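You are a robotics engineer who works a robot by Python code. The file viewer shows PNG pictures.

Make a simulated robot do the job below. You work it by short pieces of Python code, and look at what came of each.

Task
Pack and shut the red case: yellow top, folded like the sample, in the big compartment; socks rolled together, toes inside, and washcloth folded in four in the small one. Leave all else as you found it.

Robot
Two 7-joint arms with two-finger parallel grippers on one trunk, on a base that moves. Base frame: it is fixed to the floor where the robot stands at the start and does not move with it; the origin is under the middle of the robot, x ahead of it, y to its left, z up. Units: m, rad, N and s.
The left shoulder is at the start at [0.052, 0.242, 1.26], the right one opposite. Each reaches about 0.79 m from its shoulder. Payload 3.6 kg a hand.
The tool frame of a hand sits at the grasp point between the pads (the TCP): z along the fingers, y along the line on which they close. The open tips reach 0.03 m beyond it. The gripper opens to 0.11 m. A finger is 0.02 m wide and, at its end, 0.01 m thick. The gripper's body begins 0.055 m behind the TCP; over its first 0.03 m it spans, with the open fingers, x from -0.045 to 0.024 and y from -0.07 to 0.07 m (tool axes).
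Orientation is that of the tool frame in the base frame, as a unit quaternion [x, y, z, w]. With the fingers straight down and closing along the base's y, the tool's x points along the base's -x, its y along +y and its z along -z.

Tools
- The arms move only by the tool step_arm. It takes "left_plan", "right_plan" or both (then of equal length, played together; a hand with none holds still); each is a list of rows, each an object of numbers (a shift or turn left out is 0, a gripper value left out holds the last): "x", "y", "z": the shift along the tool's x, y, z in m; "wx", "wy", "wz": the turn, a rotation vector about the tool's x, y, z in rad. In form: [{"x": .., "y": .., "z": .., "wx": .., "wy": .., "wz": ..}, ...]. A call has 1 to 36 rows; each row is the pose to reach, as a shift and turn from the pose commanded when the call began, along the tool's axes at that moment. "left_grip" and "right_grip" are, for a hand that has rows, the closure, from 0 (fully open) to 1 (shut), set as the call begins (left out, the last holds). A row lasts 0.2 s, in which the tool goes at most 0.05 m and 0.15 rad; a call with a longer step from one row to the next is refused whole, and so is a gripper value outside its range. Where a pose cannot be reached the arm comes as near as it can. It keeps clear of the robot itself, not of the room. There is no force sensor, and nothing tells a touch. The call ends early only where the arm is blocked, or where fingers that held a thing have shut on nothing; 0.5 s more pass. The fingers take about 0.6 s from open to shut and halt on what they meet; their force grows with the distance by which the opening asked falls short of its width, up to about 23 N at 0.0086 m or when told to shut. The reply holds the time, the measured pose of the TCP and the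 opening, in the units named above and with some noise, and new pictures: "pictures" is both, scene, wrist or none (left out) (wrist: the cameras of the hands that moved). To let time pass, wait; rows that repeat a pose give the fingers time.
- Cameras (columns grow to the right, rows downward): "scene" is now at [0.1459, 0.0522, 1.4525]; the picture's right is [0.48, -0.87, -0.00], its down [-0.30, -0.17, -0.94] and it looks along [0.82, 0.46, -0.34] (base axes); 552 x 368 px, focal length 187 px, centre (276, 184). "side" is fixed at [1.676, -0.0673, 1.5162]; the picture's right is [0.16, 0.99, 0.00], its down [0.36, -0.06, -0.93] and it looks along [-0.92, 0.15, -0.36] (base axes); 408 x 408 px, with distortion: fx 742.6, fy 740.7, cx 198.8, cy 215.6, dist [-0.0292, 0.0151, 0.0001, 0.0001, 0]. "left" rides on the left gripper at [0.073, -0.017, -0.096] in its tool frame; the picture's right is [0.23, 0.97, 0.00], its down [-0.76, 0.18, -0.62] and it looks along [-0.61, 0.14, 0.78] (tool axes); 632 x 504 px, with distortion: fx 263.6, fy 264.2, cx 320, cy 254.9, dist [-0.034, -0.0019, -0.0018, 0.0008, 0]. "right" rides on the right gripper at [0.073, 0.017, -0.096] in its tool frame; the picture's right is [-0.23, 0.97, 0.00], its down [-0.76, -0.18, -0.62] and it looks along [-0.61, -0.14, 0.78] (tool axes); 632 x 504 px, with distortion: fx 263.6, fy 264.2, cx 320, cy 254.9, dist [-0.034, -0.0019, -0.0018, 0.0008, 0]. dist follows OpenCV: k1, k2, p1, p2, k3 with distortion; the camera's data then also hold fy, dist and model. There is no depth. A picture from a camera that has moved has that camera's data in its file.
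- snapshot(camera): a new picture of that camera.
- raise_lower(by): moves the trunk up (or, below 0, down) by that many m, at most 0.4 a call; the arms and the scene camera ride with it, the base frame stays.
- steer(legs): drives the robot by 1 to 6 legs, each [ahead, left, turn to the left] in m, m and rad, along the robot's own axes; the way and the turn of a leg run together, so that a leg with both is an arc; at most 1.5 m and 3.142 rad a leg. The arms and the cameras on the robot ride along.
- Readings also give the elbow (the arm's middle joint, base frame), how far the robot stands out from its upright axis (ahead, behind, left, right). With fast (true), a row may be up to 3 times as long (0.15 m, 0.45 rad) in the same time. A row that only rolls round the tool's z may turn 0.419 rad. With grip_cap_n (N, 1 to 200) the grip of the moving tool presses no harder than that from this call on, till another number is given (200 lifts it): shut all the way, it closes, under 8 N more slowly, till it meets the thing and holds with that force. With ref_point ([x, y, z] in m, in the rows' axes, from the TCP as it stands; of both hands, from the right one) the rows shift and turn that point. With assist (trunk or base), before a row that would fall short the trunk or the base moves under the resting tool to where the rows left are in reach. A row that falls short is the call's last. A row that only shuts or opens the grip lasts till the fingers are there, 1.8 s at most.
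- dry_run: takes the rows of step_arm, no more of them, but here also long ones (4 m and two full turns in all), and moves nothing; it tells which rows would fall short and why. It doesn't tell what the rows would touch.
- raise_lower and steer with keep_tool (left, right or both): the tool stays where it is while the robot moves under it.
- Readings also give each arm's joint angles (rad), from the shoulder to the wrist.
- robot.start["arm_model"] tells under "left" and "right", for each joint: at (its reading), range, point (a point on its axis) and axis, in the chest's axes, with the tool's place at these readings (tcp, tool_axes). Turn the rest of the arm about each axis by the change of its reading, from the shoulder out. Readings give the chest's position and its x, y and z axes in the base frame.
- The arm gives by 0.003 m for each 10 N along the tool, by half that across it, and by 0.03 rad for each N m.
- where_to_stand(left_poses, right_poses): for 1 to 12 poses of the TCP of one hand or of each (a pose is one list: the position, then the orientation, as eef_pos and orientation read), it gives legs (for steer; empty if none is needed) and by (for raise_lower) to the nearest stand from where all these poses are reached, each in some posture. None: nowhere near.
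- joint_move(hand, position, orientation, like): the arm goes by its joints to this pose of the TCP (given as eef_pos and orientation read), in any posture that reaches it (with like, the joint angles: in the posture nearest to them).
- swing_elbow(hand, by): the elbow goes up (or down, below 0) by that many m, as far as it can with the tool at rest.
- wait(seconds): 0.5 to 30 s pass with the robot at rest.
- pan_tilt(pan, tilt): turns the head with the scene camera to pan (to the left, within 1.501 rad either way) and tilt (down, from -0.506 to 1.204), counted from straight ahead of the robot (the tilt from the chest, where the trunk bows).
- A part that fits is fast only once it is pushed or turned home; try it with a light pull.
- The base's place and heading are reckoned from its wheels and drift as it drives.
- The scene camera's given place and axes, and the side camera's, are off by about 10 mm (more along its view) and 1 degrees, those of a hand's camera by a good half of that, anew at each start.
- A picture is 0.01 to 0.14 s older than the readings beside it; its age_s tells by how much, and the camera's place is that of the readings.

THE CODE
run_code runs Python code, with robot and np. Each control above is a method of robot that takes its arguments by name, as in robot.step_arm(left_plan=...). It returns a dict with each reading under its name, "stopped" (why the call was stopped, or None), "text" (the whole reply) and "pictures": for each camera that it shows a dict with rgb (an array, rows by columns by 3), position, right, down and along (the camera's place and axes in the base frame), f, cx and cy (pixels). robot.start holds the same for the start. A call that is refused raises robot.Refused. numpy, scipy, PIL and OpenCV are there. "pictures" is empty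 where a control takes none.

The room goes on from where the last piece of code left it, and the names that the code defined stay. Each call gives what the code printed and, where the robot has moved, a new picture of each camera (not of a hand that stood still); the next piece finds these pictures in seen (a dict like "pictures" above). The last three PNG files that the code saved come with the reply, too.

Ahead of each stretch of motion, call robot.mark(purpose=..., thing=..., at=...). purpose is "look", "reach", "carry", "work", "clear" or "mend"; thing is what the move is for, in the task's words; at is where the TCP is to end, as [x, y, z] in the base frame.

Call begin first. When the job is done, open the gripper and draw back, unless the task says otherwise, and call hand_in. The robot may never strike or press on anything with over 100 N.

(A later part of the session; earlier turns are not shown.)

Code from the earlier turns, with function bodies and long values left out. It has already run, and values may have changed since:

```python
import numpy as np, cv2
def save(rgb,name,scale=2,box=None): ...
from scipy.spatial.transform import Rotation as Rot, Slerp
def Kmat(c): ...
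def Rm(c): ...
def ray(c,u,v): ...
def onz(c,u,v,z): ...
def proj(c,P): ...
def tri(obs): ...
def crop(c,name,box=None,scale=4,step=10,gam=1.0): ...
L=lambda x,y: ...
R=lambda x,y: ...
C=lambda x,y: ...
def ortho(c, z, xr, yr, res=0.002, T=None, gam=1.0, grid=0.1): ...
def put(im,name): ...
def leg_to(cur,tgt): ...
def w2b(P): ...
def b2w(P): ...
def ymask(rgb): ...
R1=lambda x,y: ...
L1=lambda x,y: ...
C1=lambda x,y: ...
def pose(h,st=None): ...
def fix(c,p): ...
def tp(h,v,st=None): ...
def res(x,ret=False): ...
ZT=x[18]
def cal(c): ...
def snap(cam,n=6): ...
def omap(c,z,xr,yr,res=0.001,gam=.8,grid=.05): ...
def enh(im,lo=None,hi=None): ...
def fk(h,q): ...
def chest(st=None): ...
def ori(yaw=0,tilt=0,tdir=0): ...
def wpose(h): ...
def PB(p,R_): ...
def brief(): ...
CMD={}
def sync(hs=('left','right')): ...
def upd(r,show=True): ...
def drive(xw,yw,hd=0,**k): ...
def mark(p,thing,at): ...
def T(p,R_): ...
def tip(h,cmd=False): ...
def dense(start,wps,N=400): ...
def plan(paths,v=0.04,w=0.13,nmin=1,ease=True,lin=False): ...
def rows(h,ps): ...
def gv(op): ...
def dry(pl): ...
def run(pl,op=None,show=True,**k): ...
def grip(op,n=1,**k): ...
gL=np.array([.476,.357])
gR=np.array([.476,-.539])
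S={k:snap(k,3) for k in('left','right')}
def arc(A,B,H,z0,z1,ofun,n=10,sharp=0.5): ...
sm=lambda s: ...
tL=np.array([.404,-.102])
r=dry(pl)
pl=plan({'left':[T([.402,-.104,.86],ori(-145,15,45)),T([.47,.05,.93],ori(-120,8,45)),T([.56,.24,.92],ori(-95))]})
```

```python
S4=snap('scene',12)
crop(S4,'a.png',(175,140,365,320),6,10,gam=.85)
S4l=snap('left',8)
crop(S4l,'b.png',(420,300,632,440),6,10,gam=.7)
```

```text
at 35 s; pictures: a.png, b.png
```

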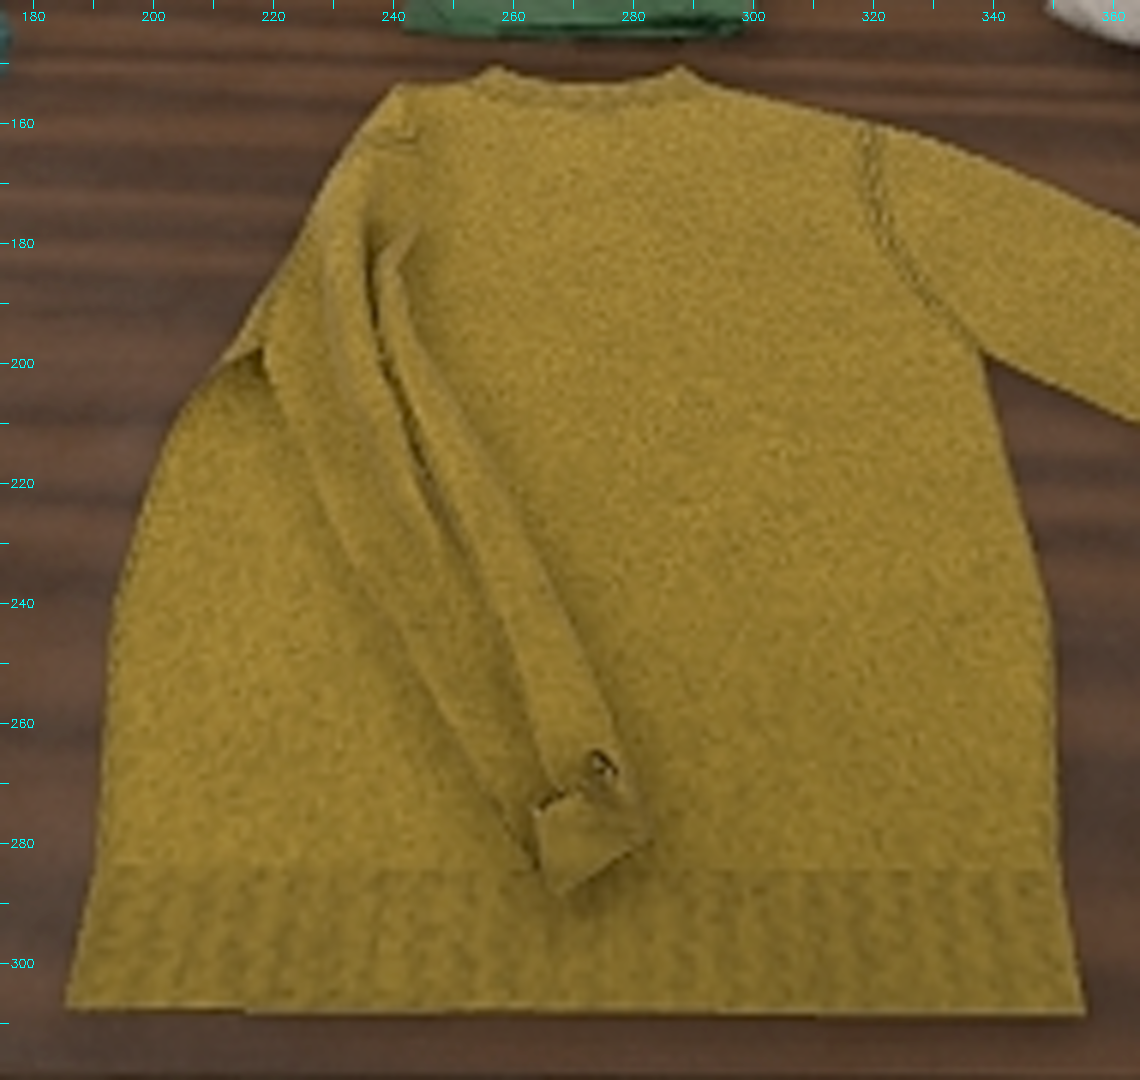

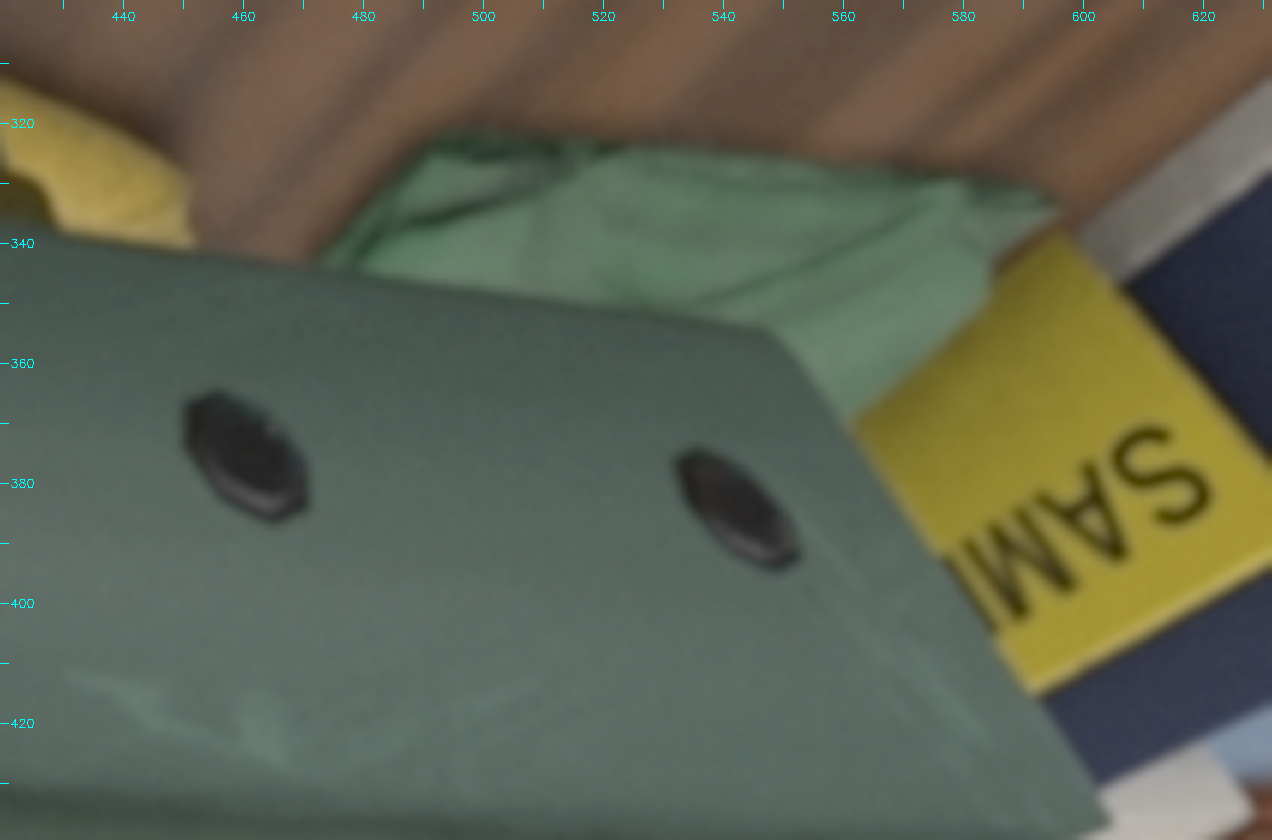

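```python
tR=np.array([.412,-.122])
pl=plan({'right':arc(gR,tR,.165,.80,.812,lambda s:ori(-130+100*sm(s),20*s*s,-42),12,.85)},v=.035)
r=dry(pl)
if 'every row' in r['text']:
    mark('work','yellow top right sleeve',[*tR,.84])
    run(pl)
    put(omap(snap('scene',3),ZT+.005,(0.28,.9),(-0.65,0.45),0.001),'a.png')
```

```text
DRY 20 every row is in reach
l [0.5609 0.2387 0.9496] z[-0. -0. -1.] y[ 1.   -0.09 -0.  ] op 0.0302 q[ 1.83  1.11 -1.46  1.88  2.33 -2.09 -0.18]
r [ 0.4052 -0.1135  0.8408] z[ 0.25 -0.23 -0.94] y[ 0.51  0.86 -0.07] op 0.0044 q[ 1.98 -0.01 -1.96  2.18 -2.29  1.8  -0.98]
t 39.0 base [ 0.067  -0.0886] hd 0.002 chest [ 0.1531 -0.0905  1.1015] bow -0.235 stopped None
right tip [ 0.4128 -0.1205  0.8126] err mm [0.8 1.6 0.6] rot 0.002
at 40 s; pictures: scene, right, side, a.png
```

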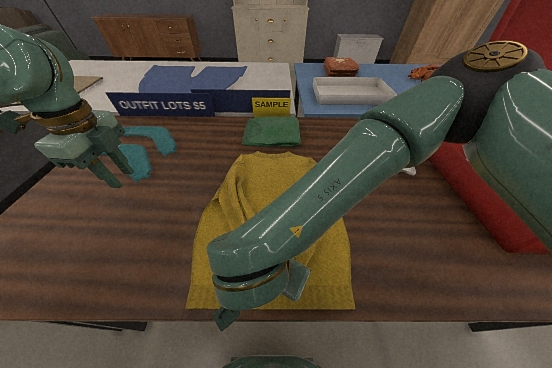

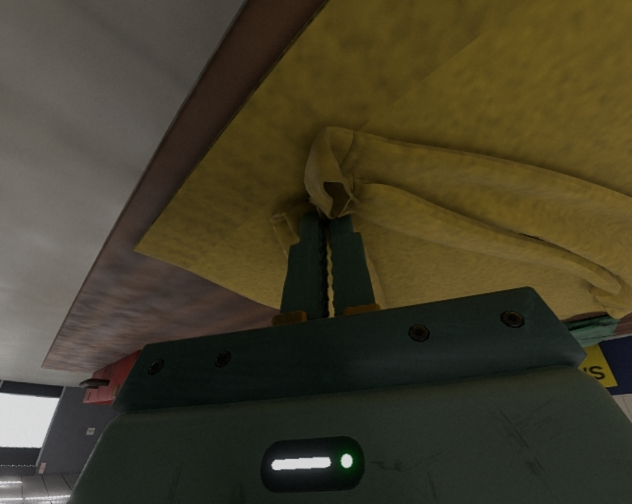

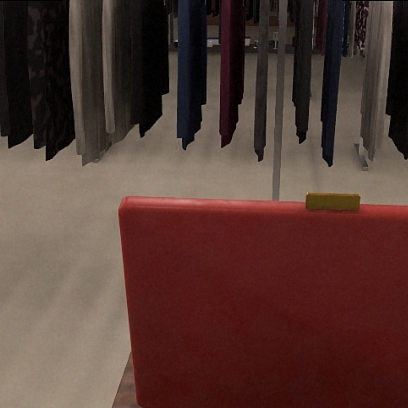

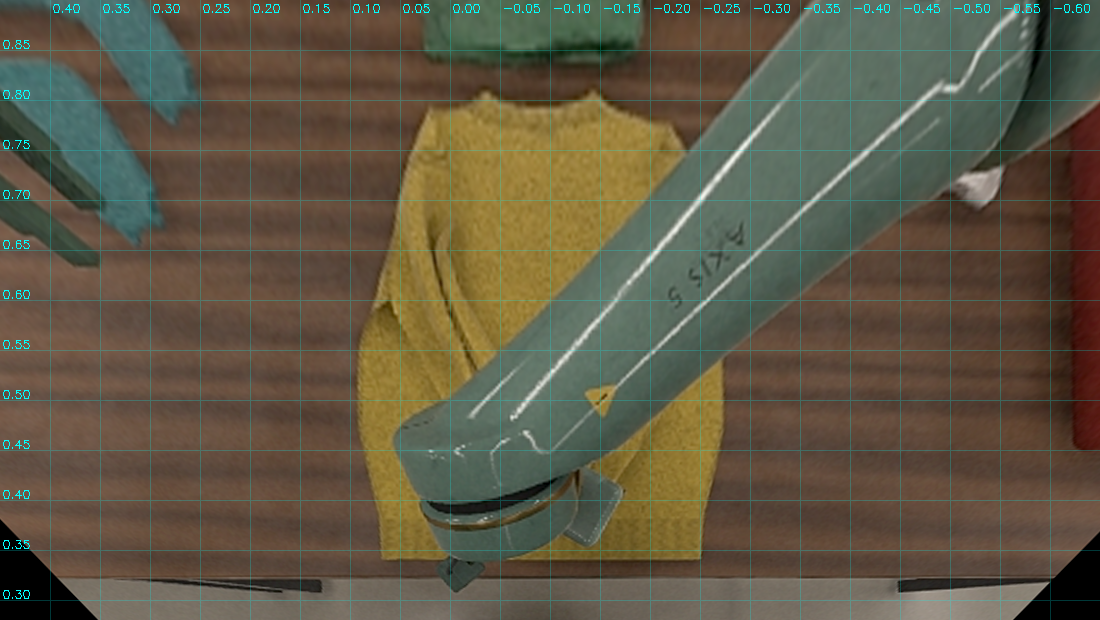

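```python
mark('clear','yellow top right sleeve',[.41,-.12,.89])
grip({'right':.022},1,show=False)
pl=plan({'right':[T([.408,-.117,.865],ori(-28,16,-42)),T([.375,.02,.875],ori(-8,4,-42)),T([.357,.066,.825],ori(0))],
         'left':[T([.585,.19,.905],ori(-65)),T([.625,.10,.875],ori(-20)),T([.645,.058,.84],ori(0))]})
r=dry(pl)
if 'every row' in r['text']:
    mark('reach','yellow top left side',[.357,.066,.855])
    run(pl,{'left':.04,'right':.028})
    S={k:snap(k,4) for k in('left','right','scene')}
    put(omap(S['scene'],ZT+.005,(0.28,.9),(-0.4,0.3),0.001),'a.png')
    put(np.hstack([omap(S['left'],ZT+.008,(0.46,.76),(-0.08,0.16),0.0004,grid=.02),omap(S['right'],ZT+.003,(0.28,.58),(-0.08,0.16),0.0004,grid=.02)]),'b.png')
```

```text
DRY 14 every row is in reach
l [0.6454 0.0574 0.8698] z[-0.  0. -1.] y[0. 1. 0.] op 0.0403 q[ 1.86  0.5  -1.77  1.48  2.15 -1.69  1.48]
r [0.3581 0.0666 0.8548] z[-0.  0. -1.] y[0. 1. 0.] op 0.0283 q[ 1.86 -0.35 -1.76  1.69 -2.03  1.61 -1.59]
t 49.6 base [ 0.067  -0.0886] hd 0.002 chest [ 0.1535 -0.0903  1.1015] bow -0.235 stopped None
right tip [0.3581 0.0667 0.8248] err mm [ 1.1  0.6 -0.2] rot 0.004
left tip [0.6453 0.0575 0.8398] err mm [ 0.4 -0.6 -0.2] rot 0.003
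at 50 s; pictures: scene, right, left, side, a.png, b.png
```

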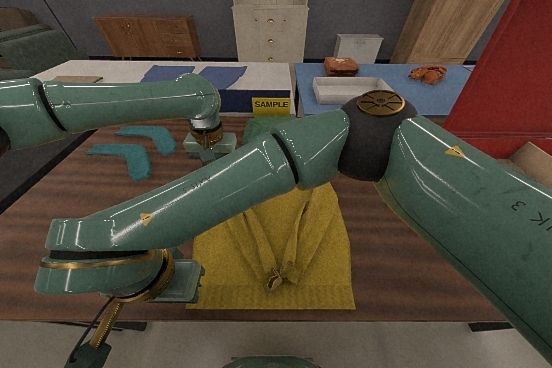

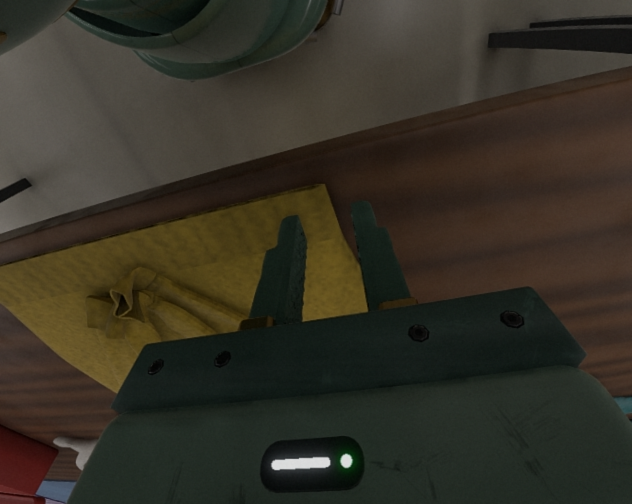

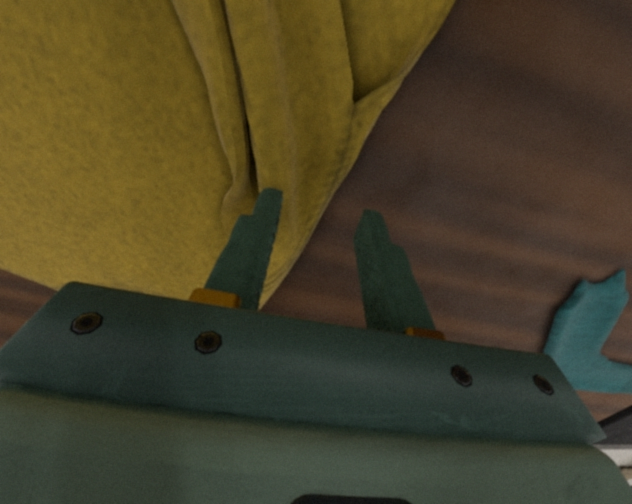

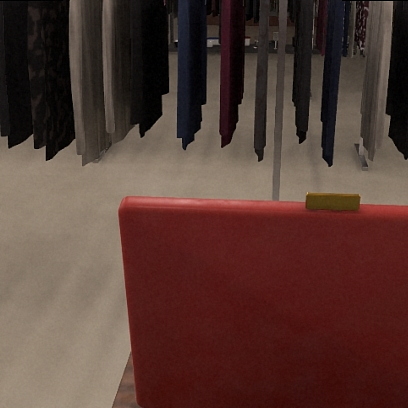

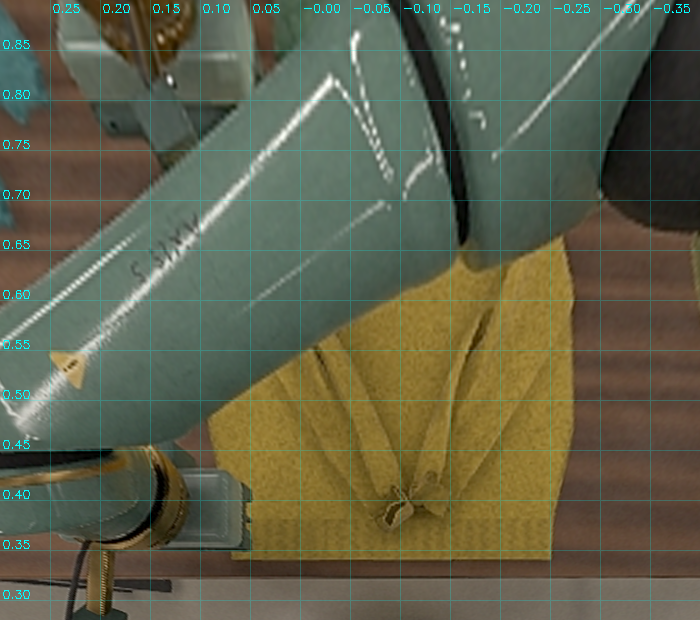

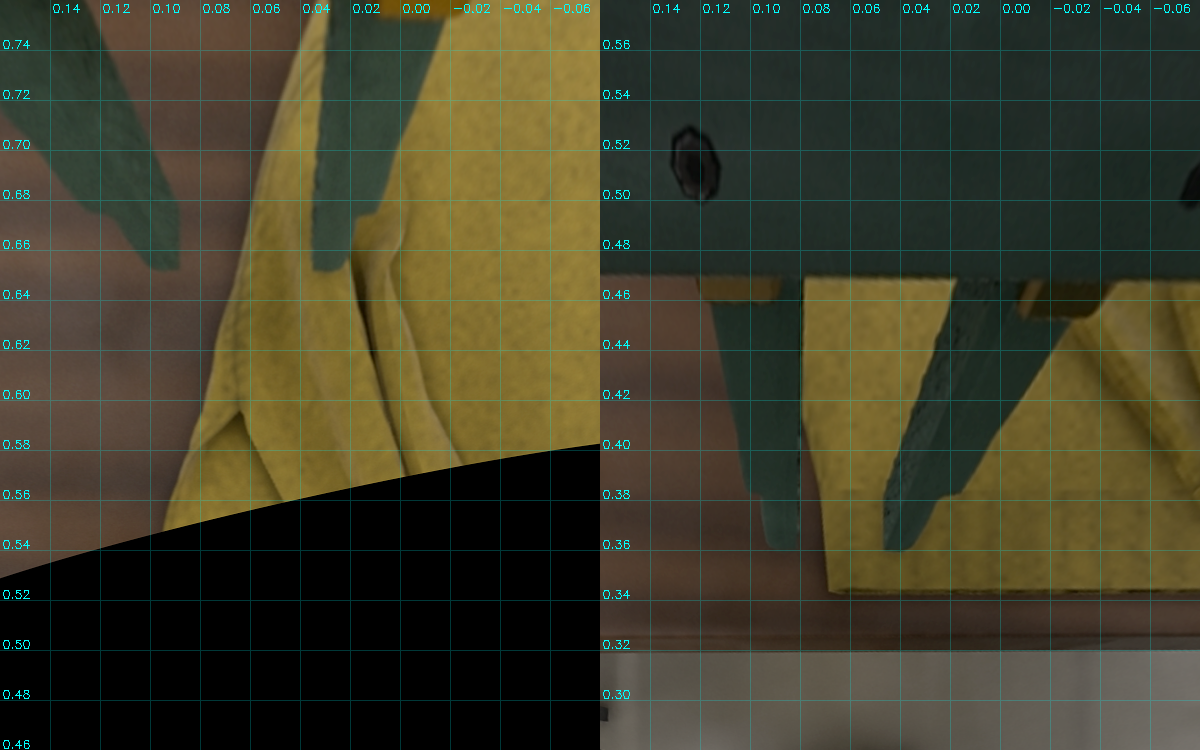

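```python
aL=np.array([.635,.059]); aR=np.array([.362,.063])
mark('work','yellow top left side',[*aR,.83])
pl=plan({'left':[T([*aL,.815],ori(0)),T([*aL,.799],ori(0))],'right':[T([*aR,.812],ori(0)),T([*aR,.7995],ori(0))]},v=.014)
run(pl,{'left':.034,'right':.028})
grip({'left':0,'right':0},2)
S={k:snap(k,3) for k in('left','right')}
crop(S['left'],'a.png',(200,40,440,330),3.5,gam=.7);crop(S['right'],'b.png',(220,150,420,330),4.5,gam=.6)
```

```text
l [0.6353 0.0586 0.8333] z[ 0. -0. -1.] y[ 0.  1. -0.] op 0.0340 q[ 1.79  0.51 -1.78  1.51  2.05 -1.61  1.47]
r [0.3627 0.0642 0.8315] z[ 0.  0. -1.] y[0. 1. 0.] op 0.0286 q[ 1.82 -0.34 -1.82  1.67 -2.05  1.57 -1.59]
t 51.0 base [ 0.067  -0.0885] hd 0.002 chest [ 0.1523 -0.0906  1.1015] bow -0.234 stopped None
left tip [0.6353 0.0585 0.8033] err mm [ 0.3 -0.4  4.3] rot 0.005
right tip [0.3627 0.0642 0.8015] err mm [0.7 1.2 2. ] rot 0.004
l [0.6347 0.0566 0.8336] z[ 0. -0. -1.] y[ 0.  1. -0.] op 0.0040 q[ 1.79  0.51 -1.78  1.51  2.05 -1.61  1.48]
r [0.3626 0.0635 0.8319] z[ 0. -0. -1.] y[ 0.  1. -0.] op 0.0038 q[ 1.82 -0.35 -1.82  1.67 -2.05  1.58 -1.59]
t 51.9 base [ 0.067  -0.0886] hd 0.002 chest [ 0.1522 -0.091   1.1014] bow -0.234 stopped None
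left tip [0.6347 0.0565 0.8036] err mm [-0.3 -2.4  4.6] rot 0.006
right tip [0.3626 0.0635 0.8019] err mm [0.6 0.5 2.4] rot 0.005
at 52 s; pictures: scene, right, left, side, a.png, b.png
```

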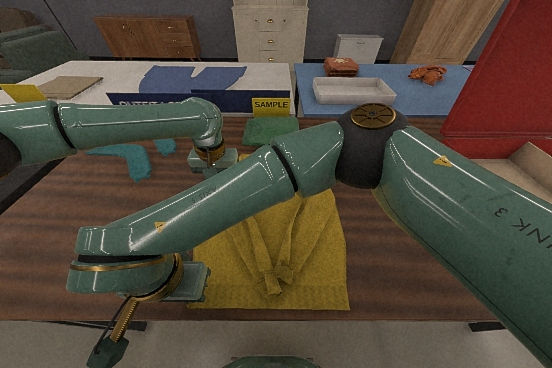

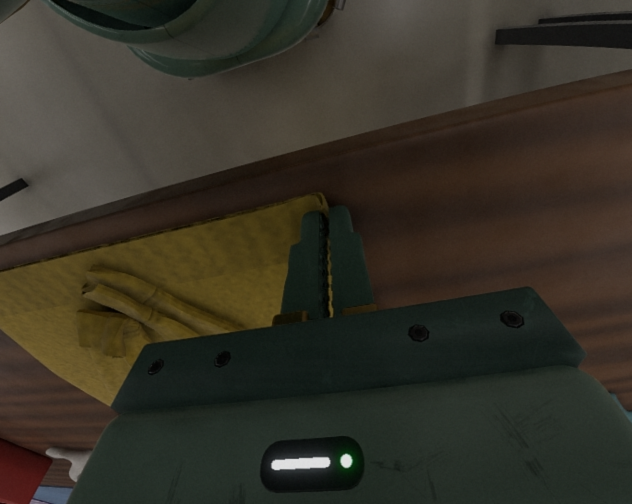

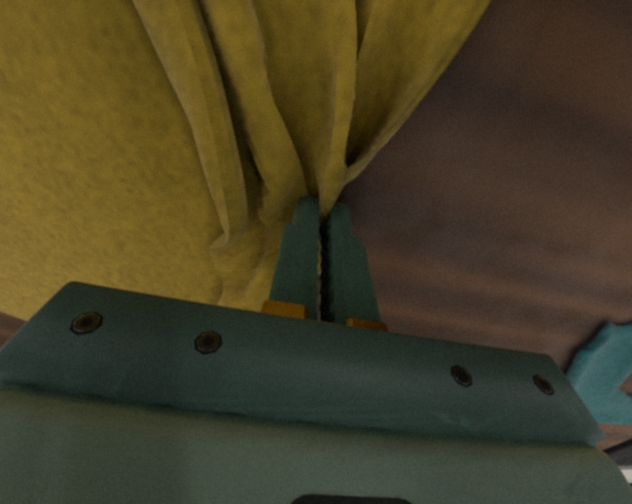

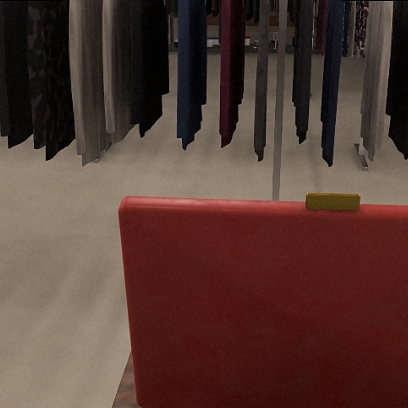

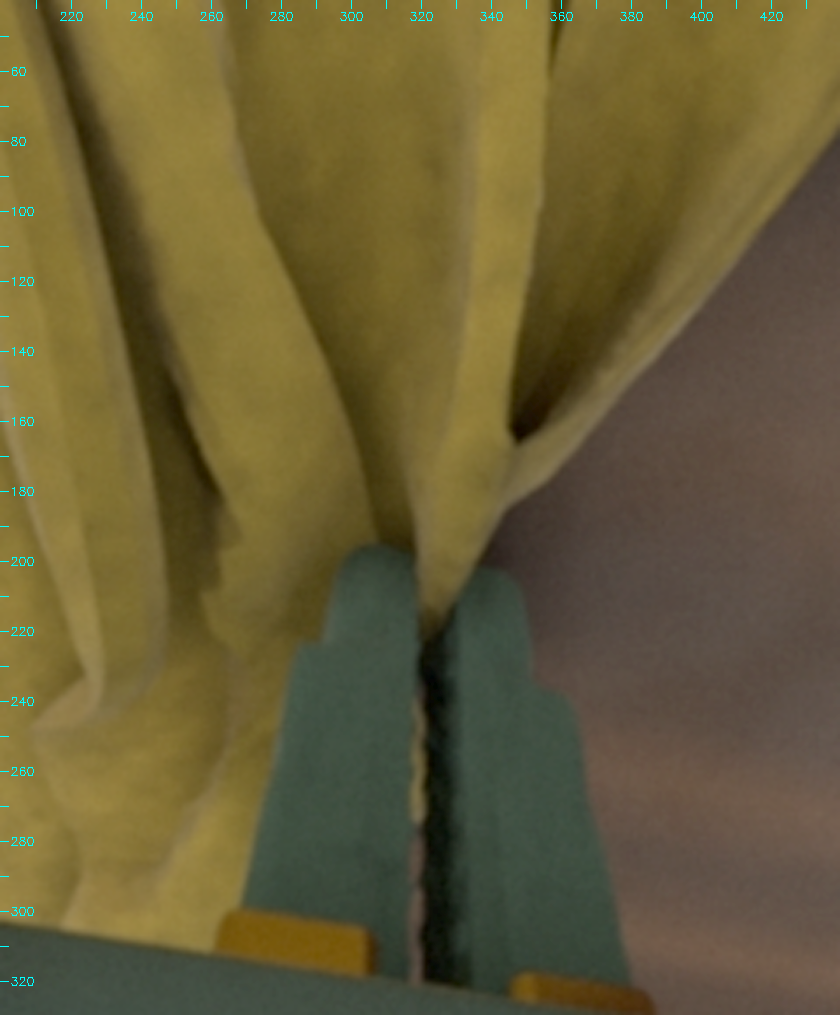

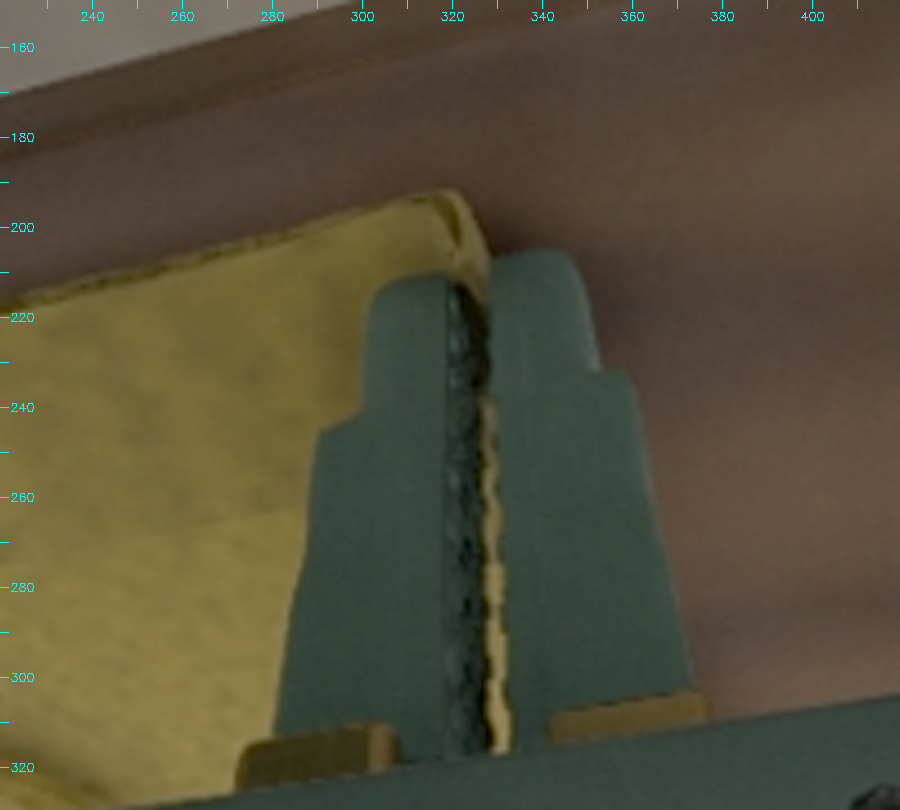

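```python
Sx=snap('scene',3); print(b2w(onz(cal(Sx),349,309,ZT+.003)))
bL=np.array([.635,-.02]); bR=np.array([.362,-.03])
pl=plan({'left':arc(aL,bL,.035,.802,.822,lambda s:ori(0,38*s,90),8,.5),'right':arc(aR,bR,.04,.801,.815,lambda s:ori(0,45*s,90),8,.5)},v=.018,w=.1)
r=dry(pl)
if 'every row' in r['text']:
    mark('work','yellow top left side',[*bR,.84])
    run(pl)
    S={k:snap(k,4) for k in('left','right','scene')}
    put(omap(S['scene'],ZT+.008,(0.28,.9),(-0.4,0.3),0.001),'a.png')
```

```text
[ 0.3402 -0.2398  0.8021]
DRY 10 right hand would fall short: row 4, 5, 6, 7, 8, 9, 10 (row 4: the arm would meet the robot's body; short by 0.011 m and 0.07 rad; the last pose is in reach with the trunk moved by 0.05 m; with assist the robot looks for a place from which the rows are in reach)
at 52 s; pictures: scene, side
```

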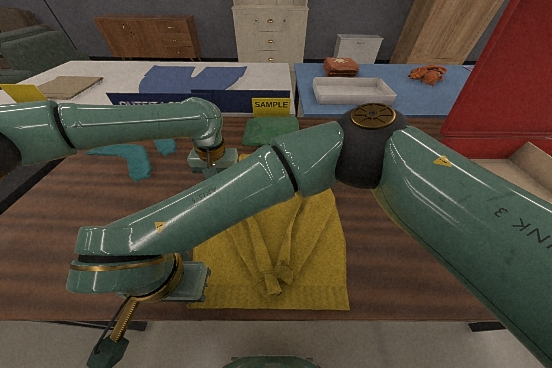

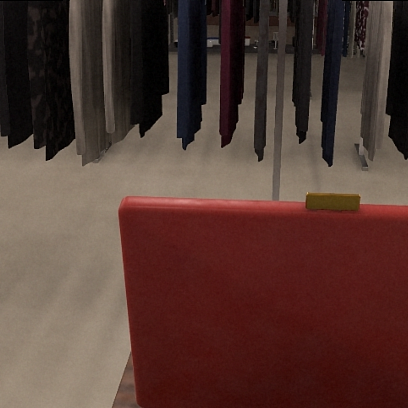

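```python
def ori2(yaw,ax_tilt,side_tilt):
    "yaw, then lean of tips toward +x (ax_tilt), then lean of tips toward +y (side_tilt)"
    return Rot.from_rotvec([np.radians(side_tilt),0,0])*ori(yaw,ax_tilt,0)
for lean in(8,14,20):
    pl=plan({'left':arc(aL,bL,.035,.802,.822,lambda s:ori(0,38*s,90),8,.5),'right':arc(aR,bR,.04,.801,.815,lambda s:ori2(0,-lean*min(1,2.2*s),45*s),8,.5)},v=.018,w=.1)
    r=dry(pl)
    if 'every row' in r['text']: break
print(lean)
```

```text
DRY 11 right hand would fall short: row 6, 7, 8, 9, 10, 11 (row 6: the arm would meet the robot's body; short by 0.012 m and 0.087 rad; another posture of the arm reaches the last pose; with assist the robot looks for a place from which the rows are in reach)
DRY 11 every row is in reach
14
at 52 s; pictures: scene, side
```

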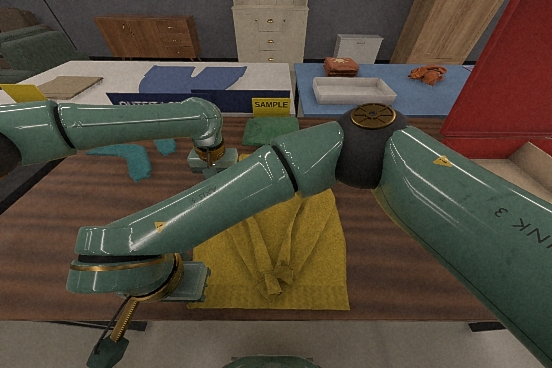

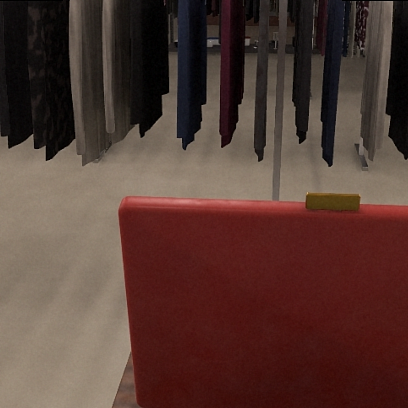

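```python
mark('work','yellow top left side',[*bR,.84])
run(pl)
S={k:snap(k,4) for k in('left','right','scene')}
put(omap(S['scene'],ZT+.008,(0.28,.9),(-0.4,0.3),0.001),'a.png')
```

```text
l [ 0.6344 -0.0391  0.8463] z[ 0.    0.61 -0.79] y[0.   0.79 0.61] op 0.0038 q[ 1.84 -0.2  -2.07  0.92  2.39 -2.22  1.86]
r [ 0.3703 -0.0495  0.8356] z[-0.24  0.68 -0.69] y[-0.    0.71  0.71] op 0.0034 q[ 1.39  0.54 -1.64  2.24 -2.06  0.91 -1.86]
t 55.1 base [ 0.067  -0.0885] hd 0.002 chest [ 0.1535 -0.0903  1.1013] bow -0.235 stopped None
left tip [ 0.6344 -0.0207  0.8226] err mm [-0.6 -0.7  0.7] rot 0.004
right tip [ 0.3631 -0.029   0.815 ] err mm [1.1 1.1 0. ] rot 0.003
at 55 s; pictures: scene, right, left, side, a.png
```

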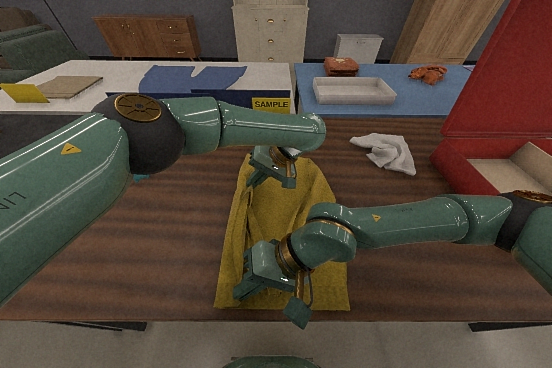

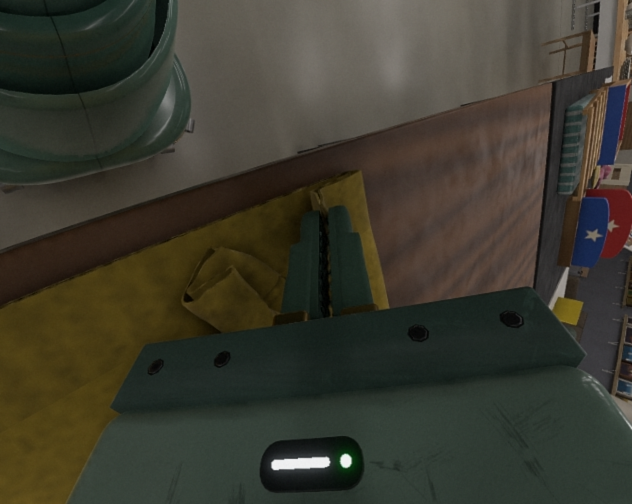

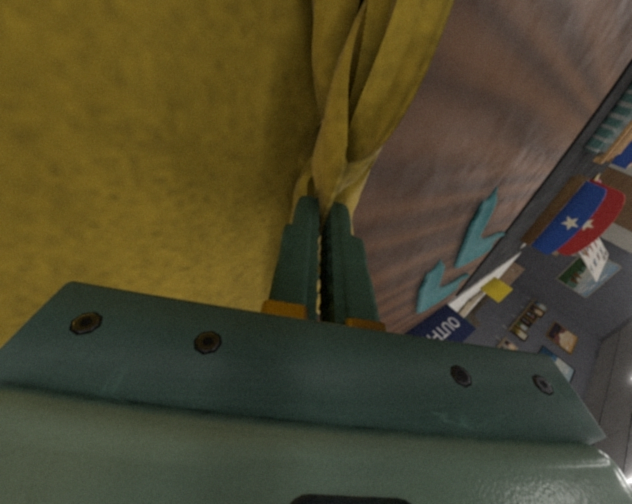

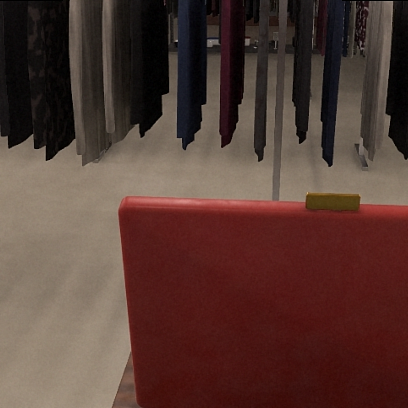

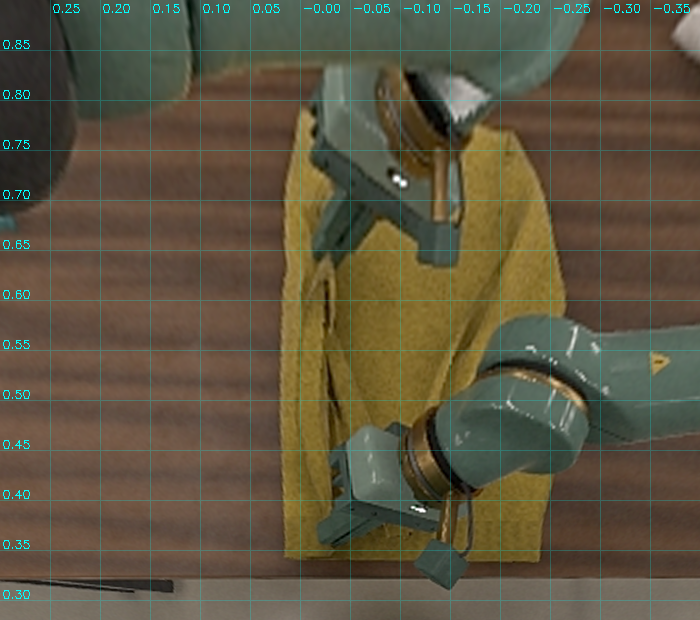

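```python
S=snap('scene',10); crop(S,'a.png',(200,150,300,320),6,10,gam=.85)
S=snap('left',6); crop(S,'b.png',(250,0,470,240),4,10,gam=.75)
```

```text
at 55 s; pictures: a.png, b.png
```

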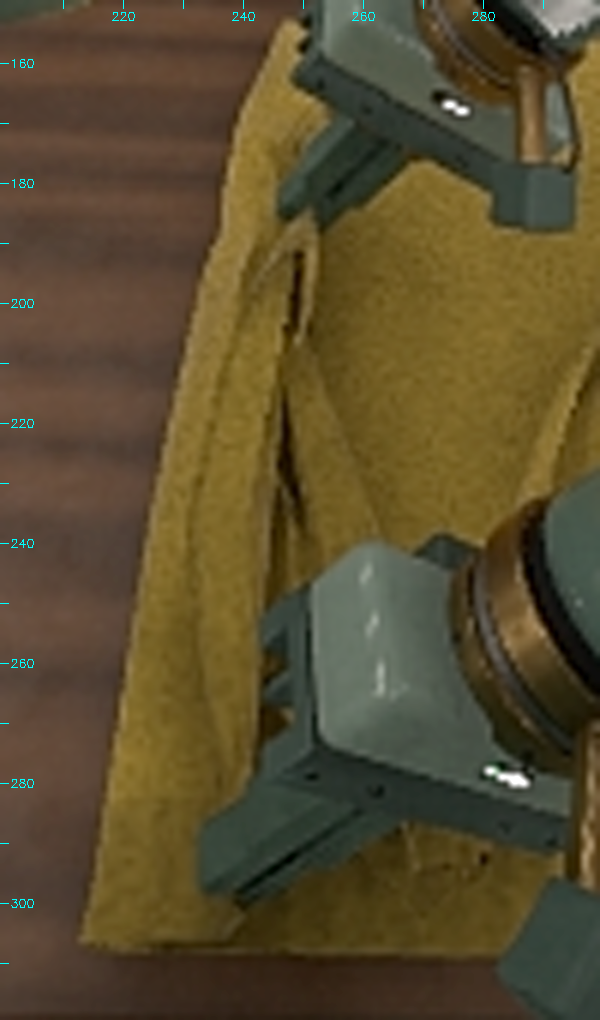

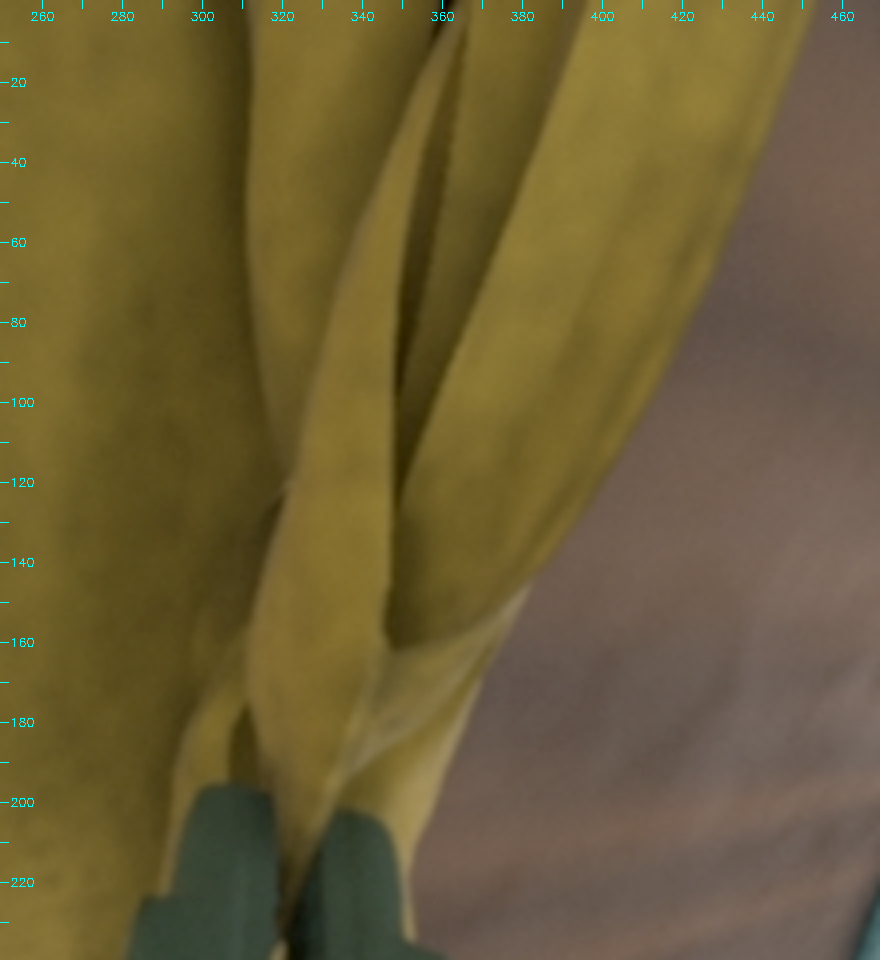

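```python
mark('clear','yellow top left side',[.52,.06,.92])
grip({'left':.016,'right':.014},1,show=False)
RL=CMD['left'][1]; RR=CMD['right'][1]
pl=plan({'left':[T([.635,-.045,.84],RL),T([.62,-.04,.885],ori(0,22,90)),T([.56,.07,.90],ori(0))],
         'right':[T([.368,-.055,.832],RR),T([.41,-.13,.875],ori2(0,-10,28)),T([.60,-.27,.90],ori(0))]},v=.035)
r=dry(pl)
if 'every row' in r['text']:
    run(pl)
    S={k:snap(k,6) for k in('left','right','scene')}
    put(np.hstack([omap(S['scene'],ZT+.008,(0.30,.85),(-0.32,0.1),0.0007),omap(S['left'],ZT+.008,(0.30,.85),(-0.32,0.1),0.0007)]),'a.png')
```

```text
DRY 12 every row is in reach
l [0.5602 0.0702 0.9298] z[ 0.01 -0.   -1.  ] y[-0.  1. -0.] op 0.0158 q[ 1.98  0.69 -1.72  1.91  2.25 -1.8   1.77]
r [ 0.6005 -0.2693  0.9291] z[-0.  0. -1.] y[-0.  1.  0.] op 0.0145 q[ 2.06  0.66 -1.84  1.74 -1.91  1.72 -2.63]
t 63.7 base [ 0.067  -0.0886] hd 0.002 chest [ 0.1537 -0.0903  1.1012] bow -0.235 stopped None
left tip [0.5603 0.0701 0.8998] err mm [ 0.2  0.2 -0.2] rot 0.007
right tip [ 0.6003 -0.2692  0.8991] err mm [ 0.5  0.7 -0.9] rot 0.006
at 64 s; pictures: scene, right, left, side, a.png
```

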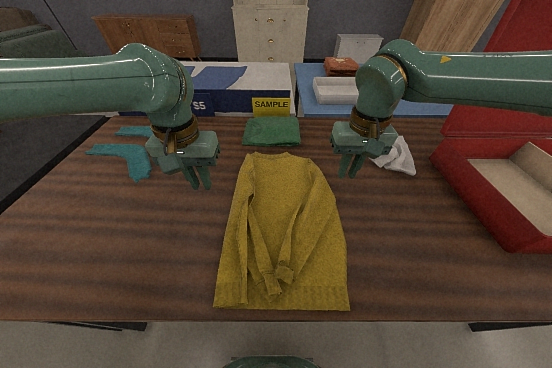

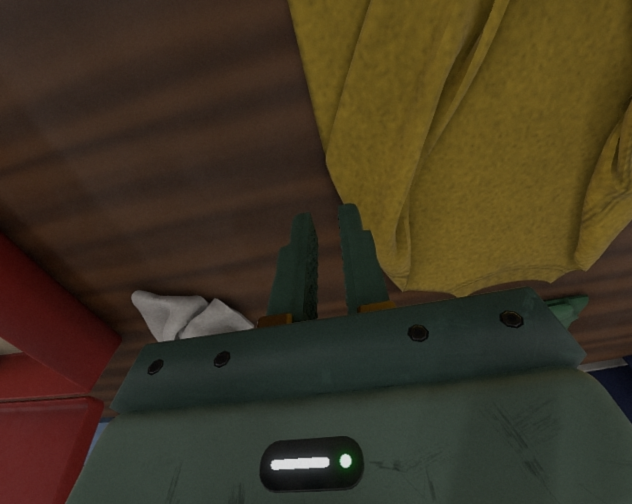

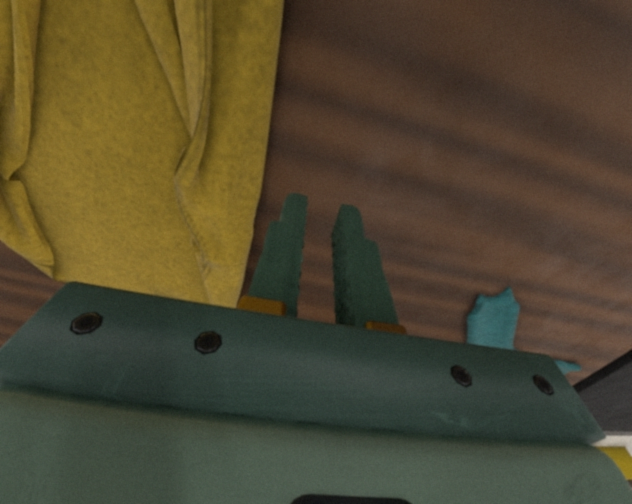

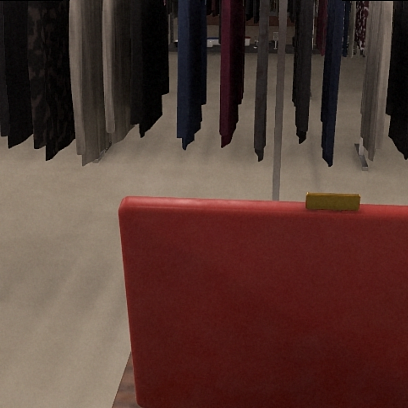

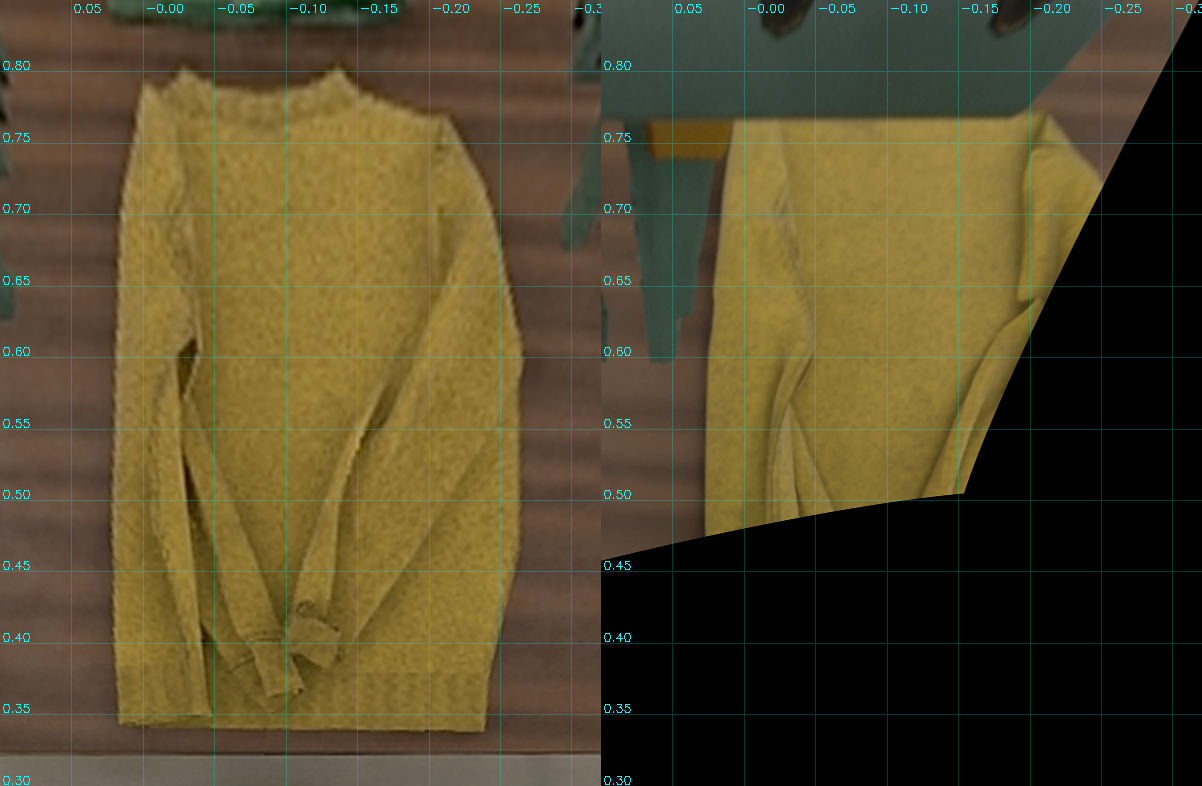

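```python
S5=snap('scene',16); crop(S5,'a.png',(205,145,360,318),6.5,10,gam=.85)
S5l=snap('left',8); crop(S5l,'b.png',(90,0,300,310),3.6,10,gam=.85)
S5r=snap('right',8); put(omap(S5r,ZT+.008,(0.50,.82),(-0.32,0.03),0.0004,grid=.02),'c.png')
```

```text
at 64 s; pictures: a.png, b.png, c.png
```

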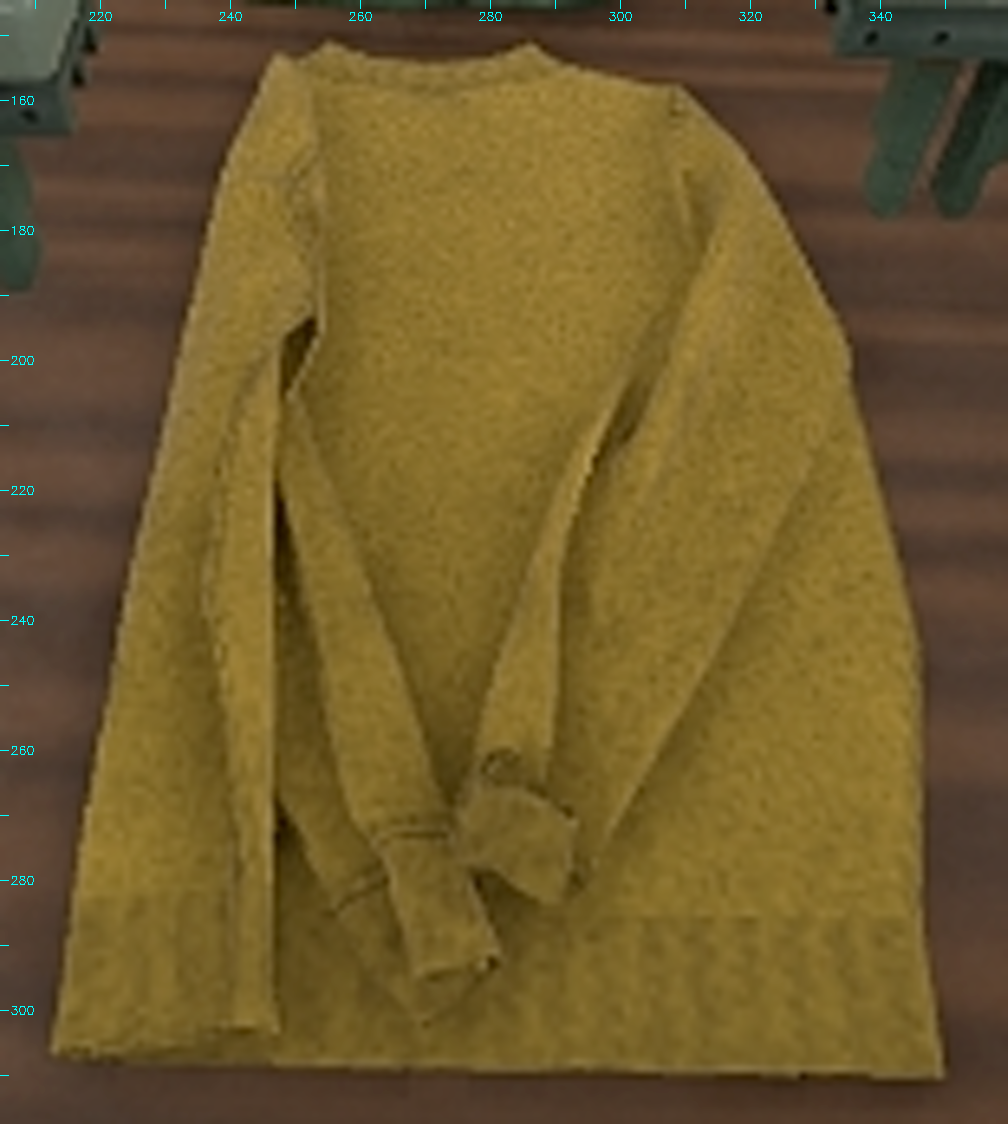

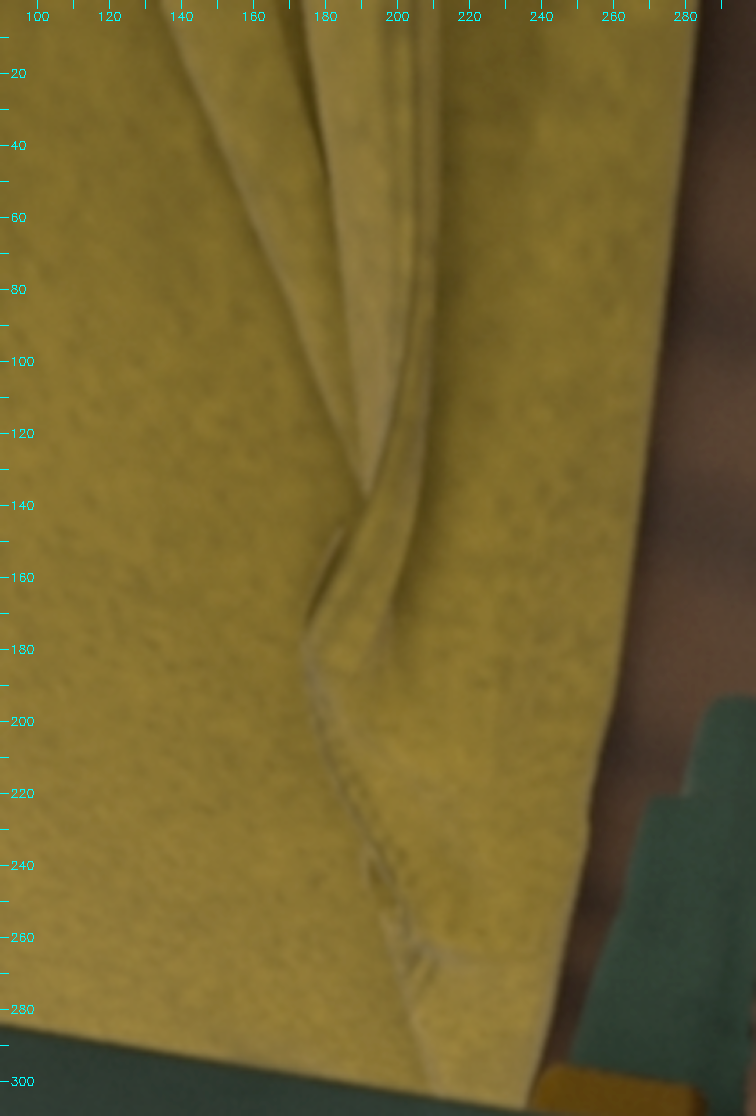

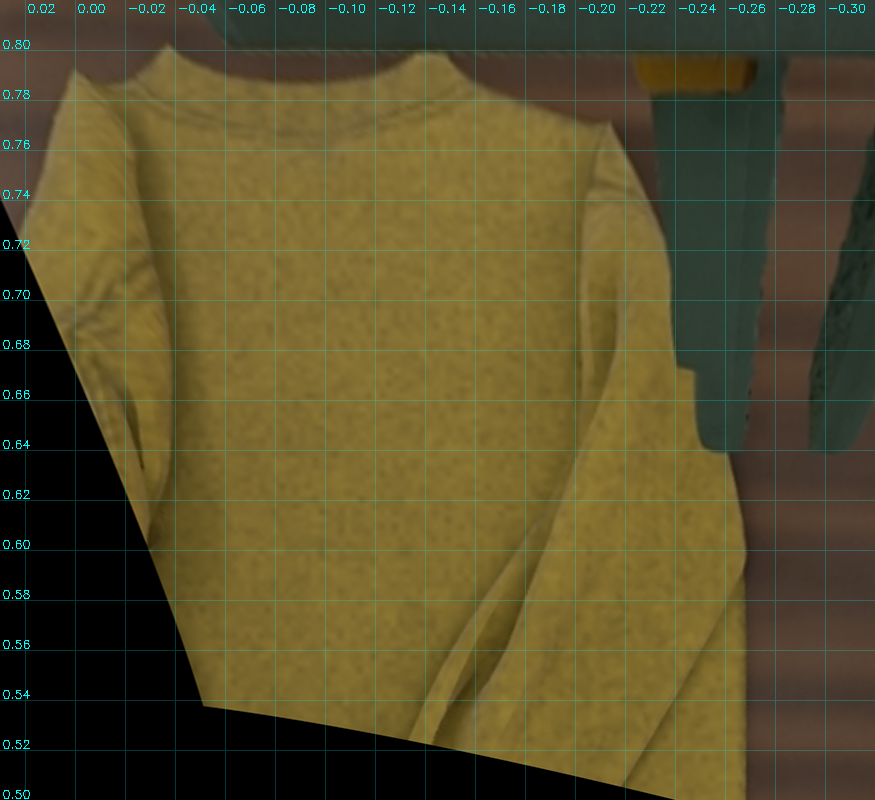

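```python
aR=np.array([.612,-.259]); aL=np.array([.408,-.245])
pl=plan({'left':[T([.50,.05,.84],ori(0)),T([.49,.025,.826],ori(0)),T([.49,-.05,.824],ori(0)),T([.48,-.08,.85],ori(0)),T([.43,-.20,.865],ori(0)),T([*aL,.83],ori(0))]},v=.028)
n=len(pl['left']); pl.update(plan({'right':[T([*aR,.84],ori(0))]},nmin=n))
r=dry(pl)
if 'every row' in r['text']:
    mark('work','yellow top left side',[*aL,.86])
    run(pl,{'left':.026,'right':.028})
    S={k:snap(k,4) for k in('left','right','scene')}
    put(np.hstack([omap(S['left'],ZT+.004,(0.30,.68),(-0.30,0.05),0.0005,grid=.02),omap(S['right'],ZT+.006,(0.30,.68),(-0.30,0.05),0.0005,grid=.02)]),'a.png')
```

```text
DRY 17 every row is in reach
l [ 0.4076 -0.2451  0.8603] z[ 0.  0. -1.] y[-0.  1.  0.] op 0.0256 q[ 1.86 -0.3  -1.76  1.59  2.11 -1.63  2.36]
r [ 0.6124 -0.2581  0.8694] z[-0.  0. -1.] y[-0.  1.  0.] op 0.0283 q[ 1.93  0.6  -1.86  1.66 -1.96  1.6  -2.58]
t 67.6 base [ 0.067  -0.0886] hd 0.002 chest [ 0.1536 -0.0905  1.1015] bow -0.235 stopped None
left tip [ 0.4076 -0.2451  0.8303] err mm [-0.4 -0.1  0.3] rot 0.002
right tip [ 0.6124 -0.2581  0.8394] err mm [ 0.4  0.9 -0.6] rot 0.003
at 68 s; pictures: scene, right, left, side, a.png
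```

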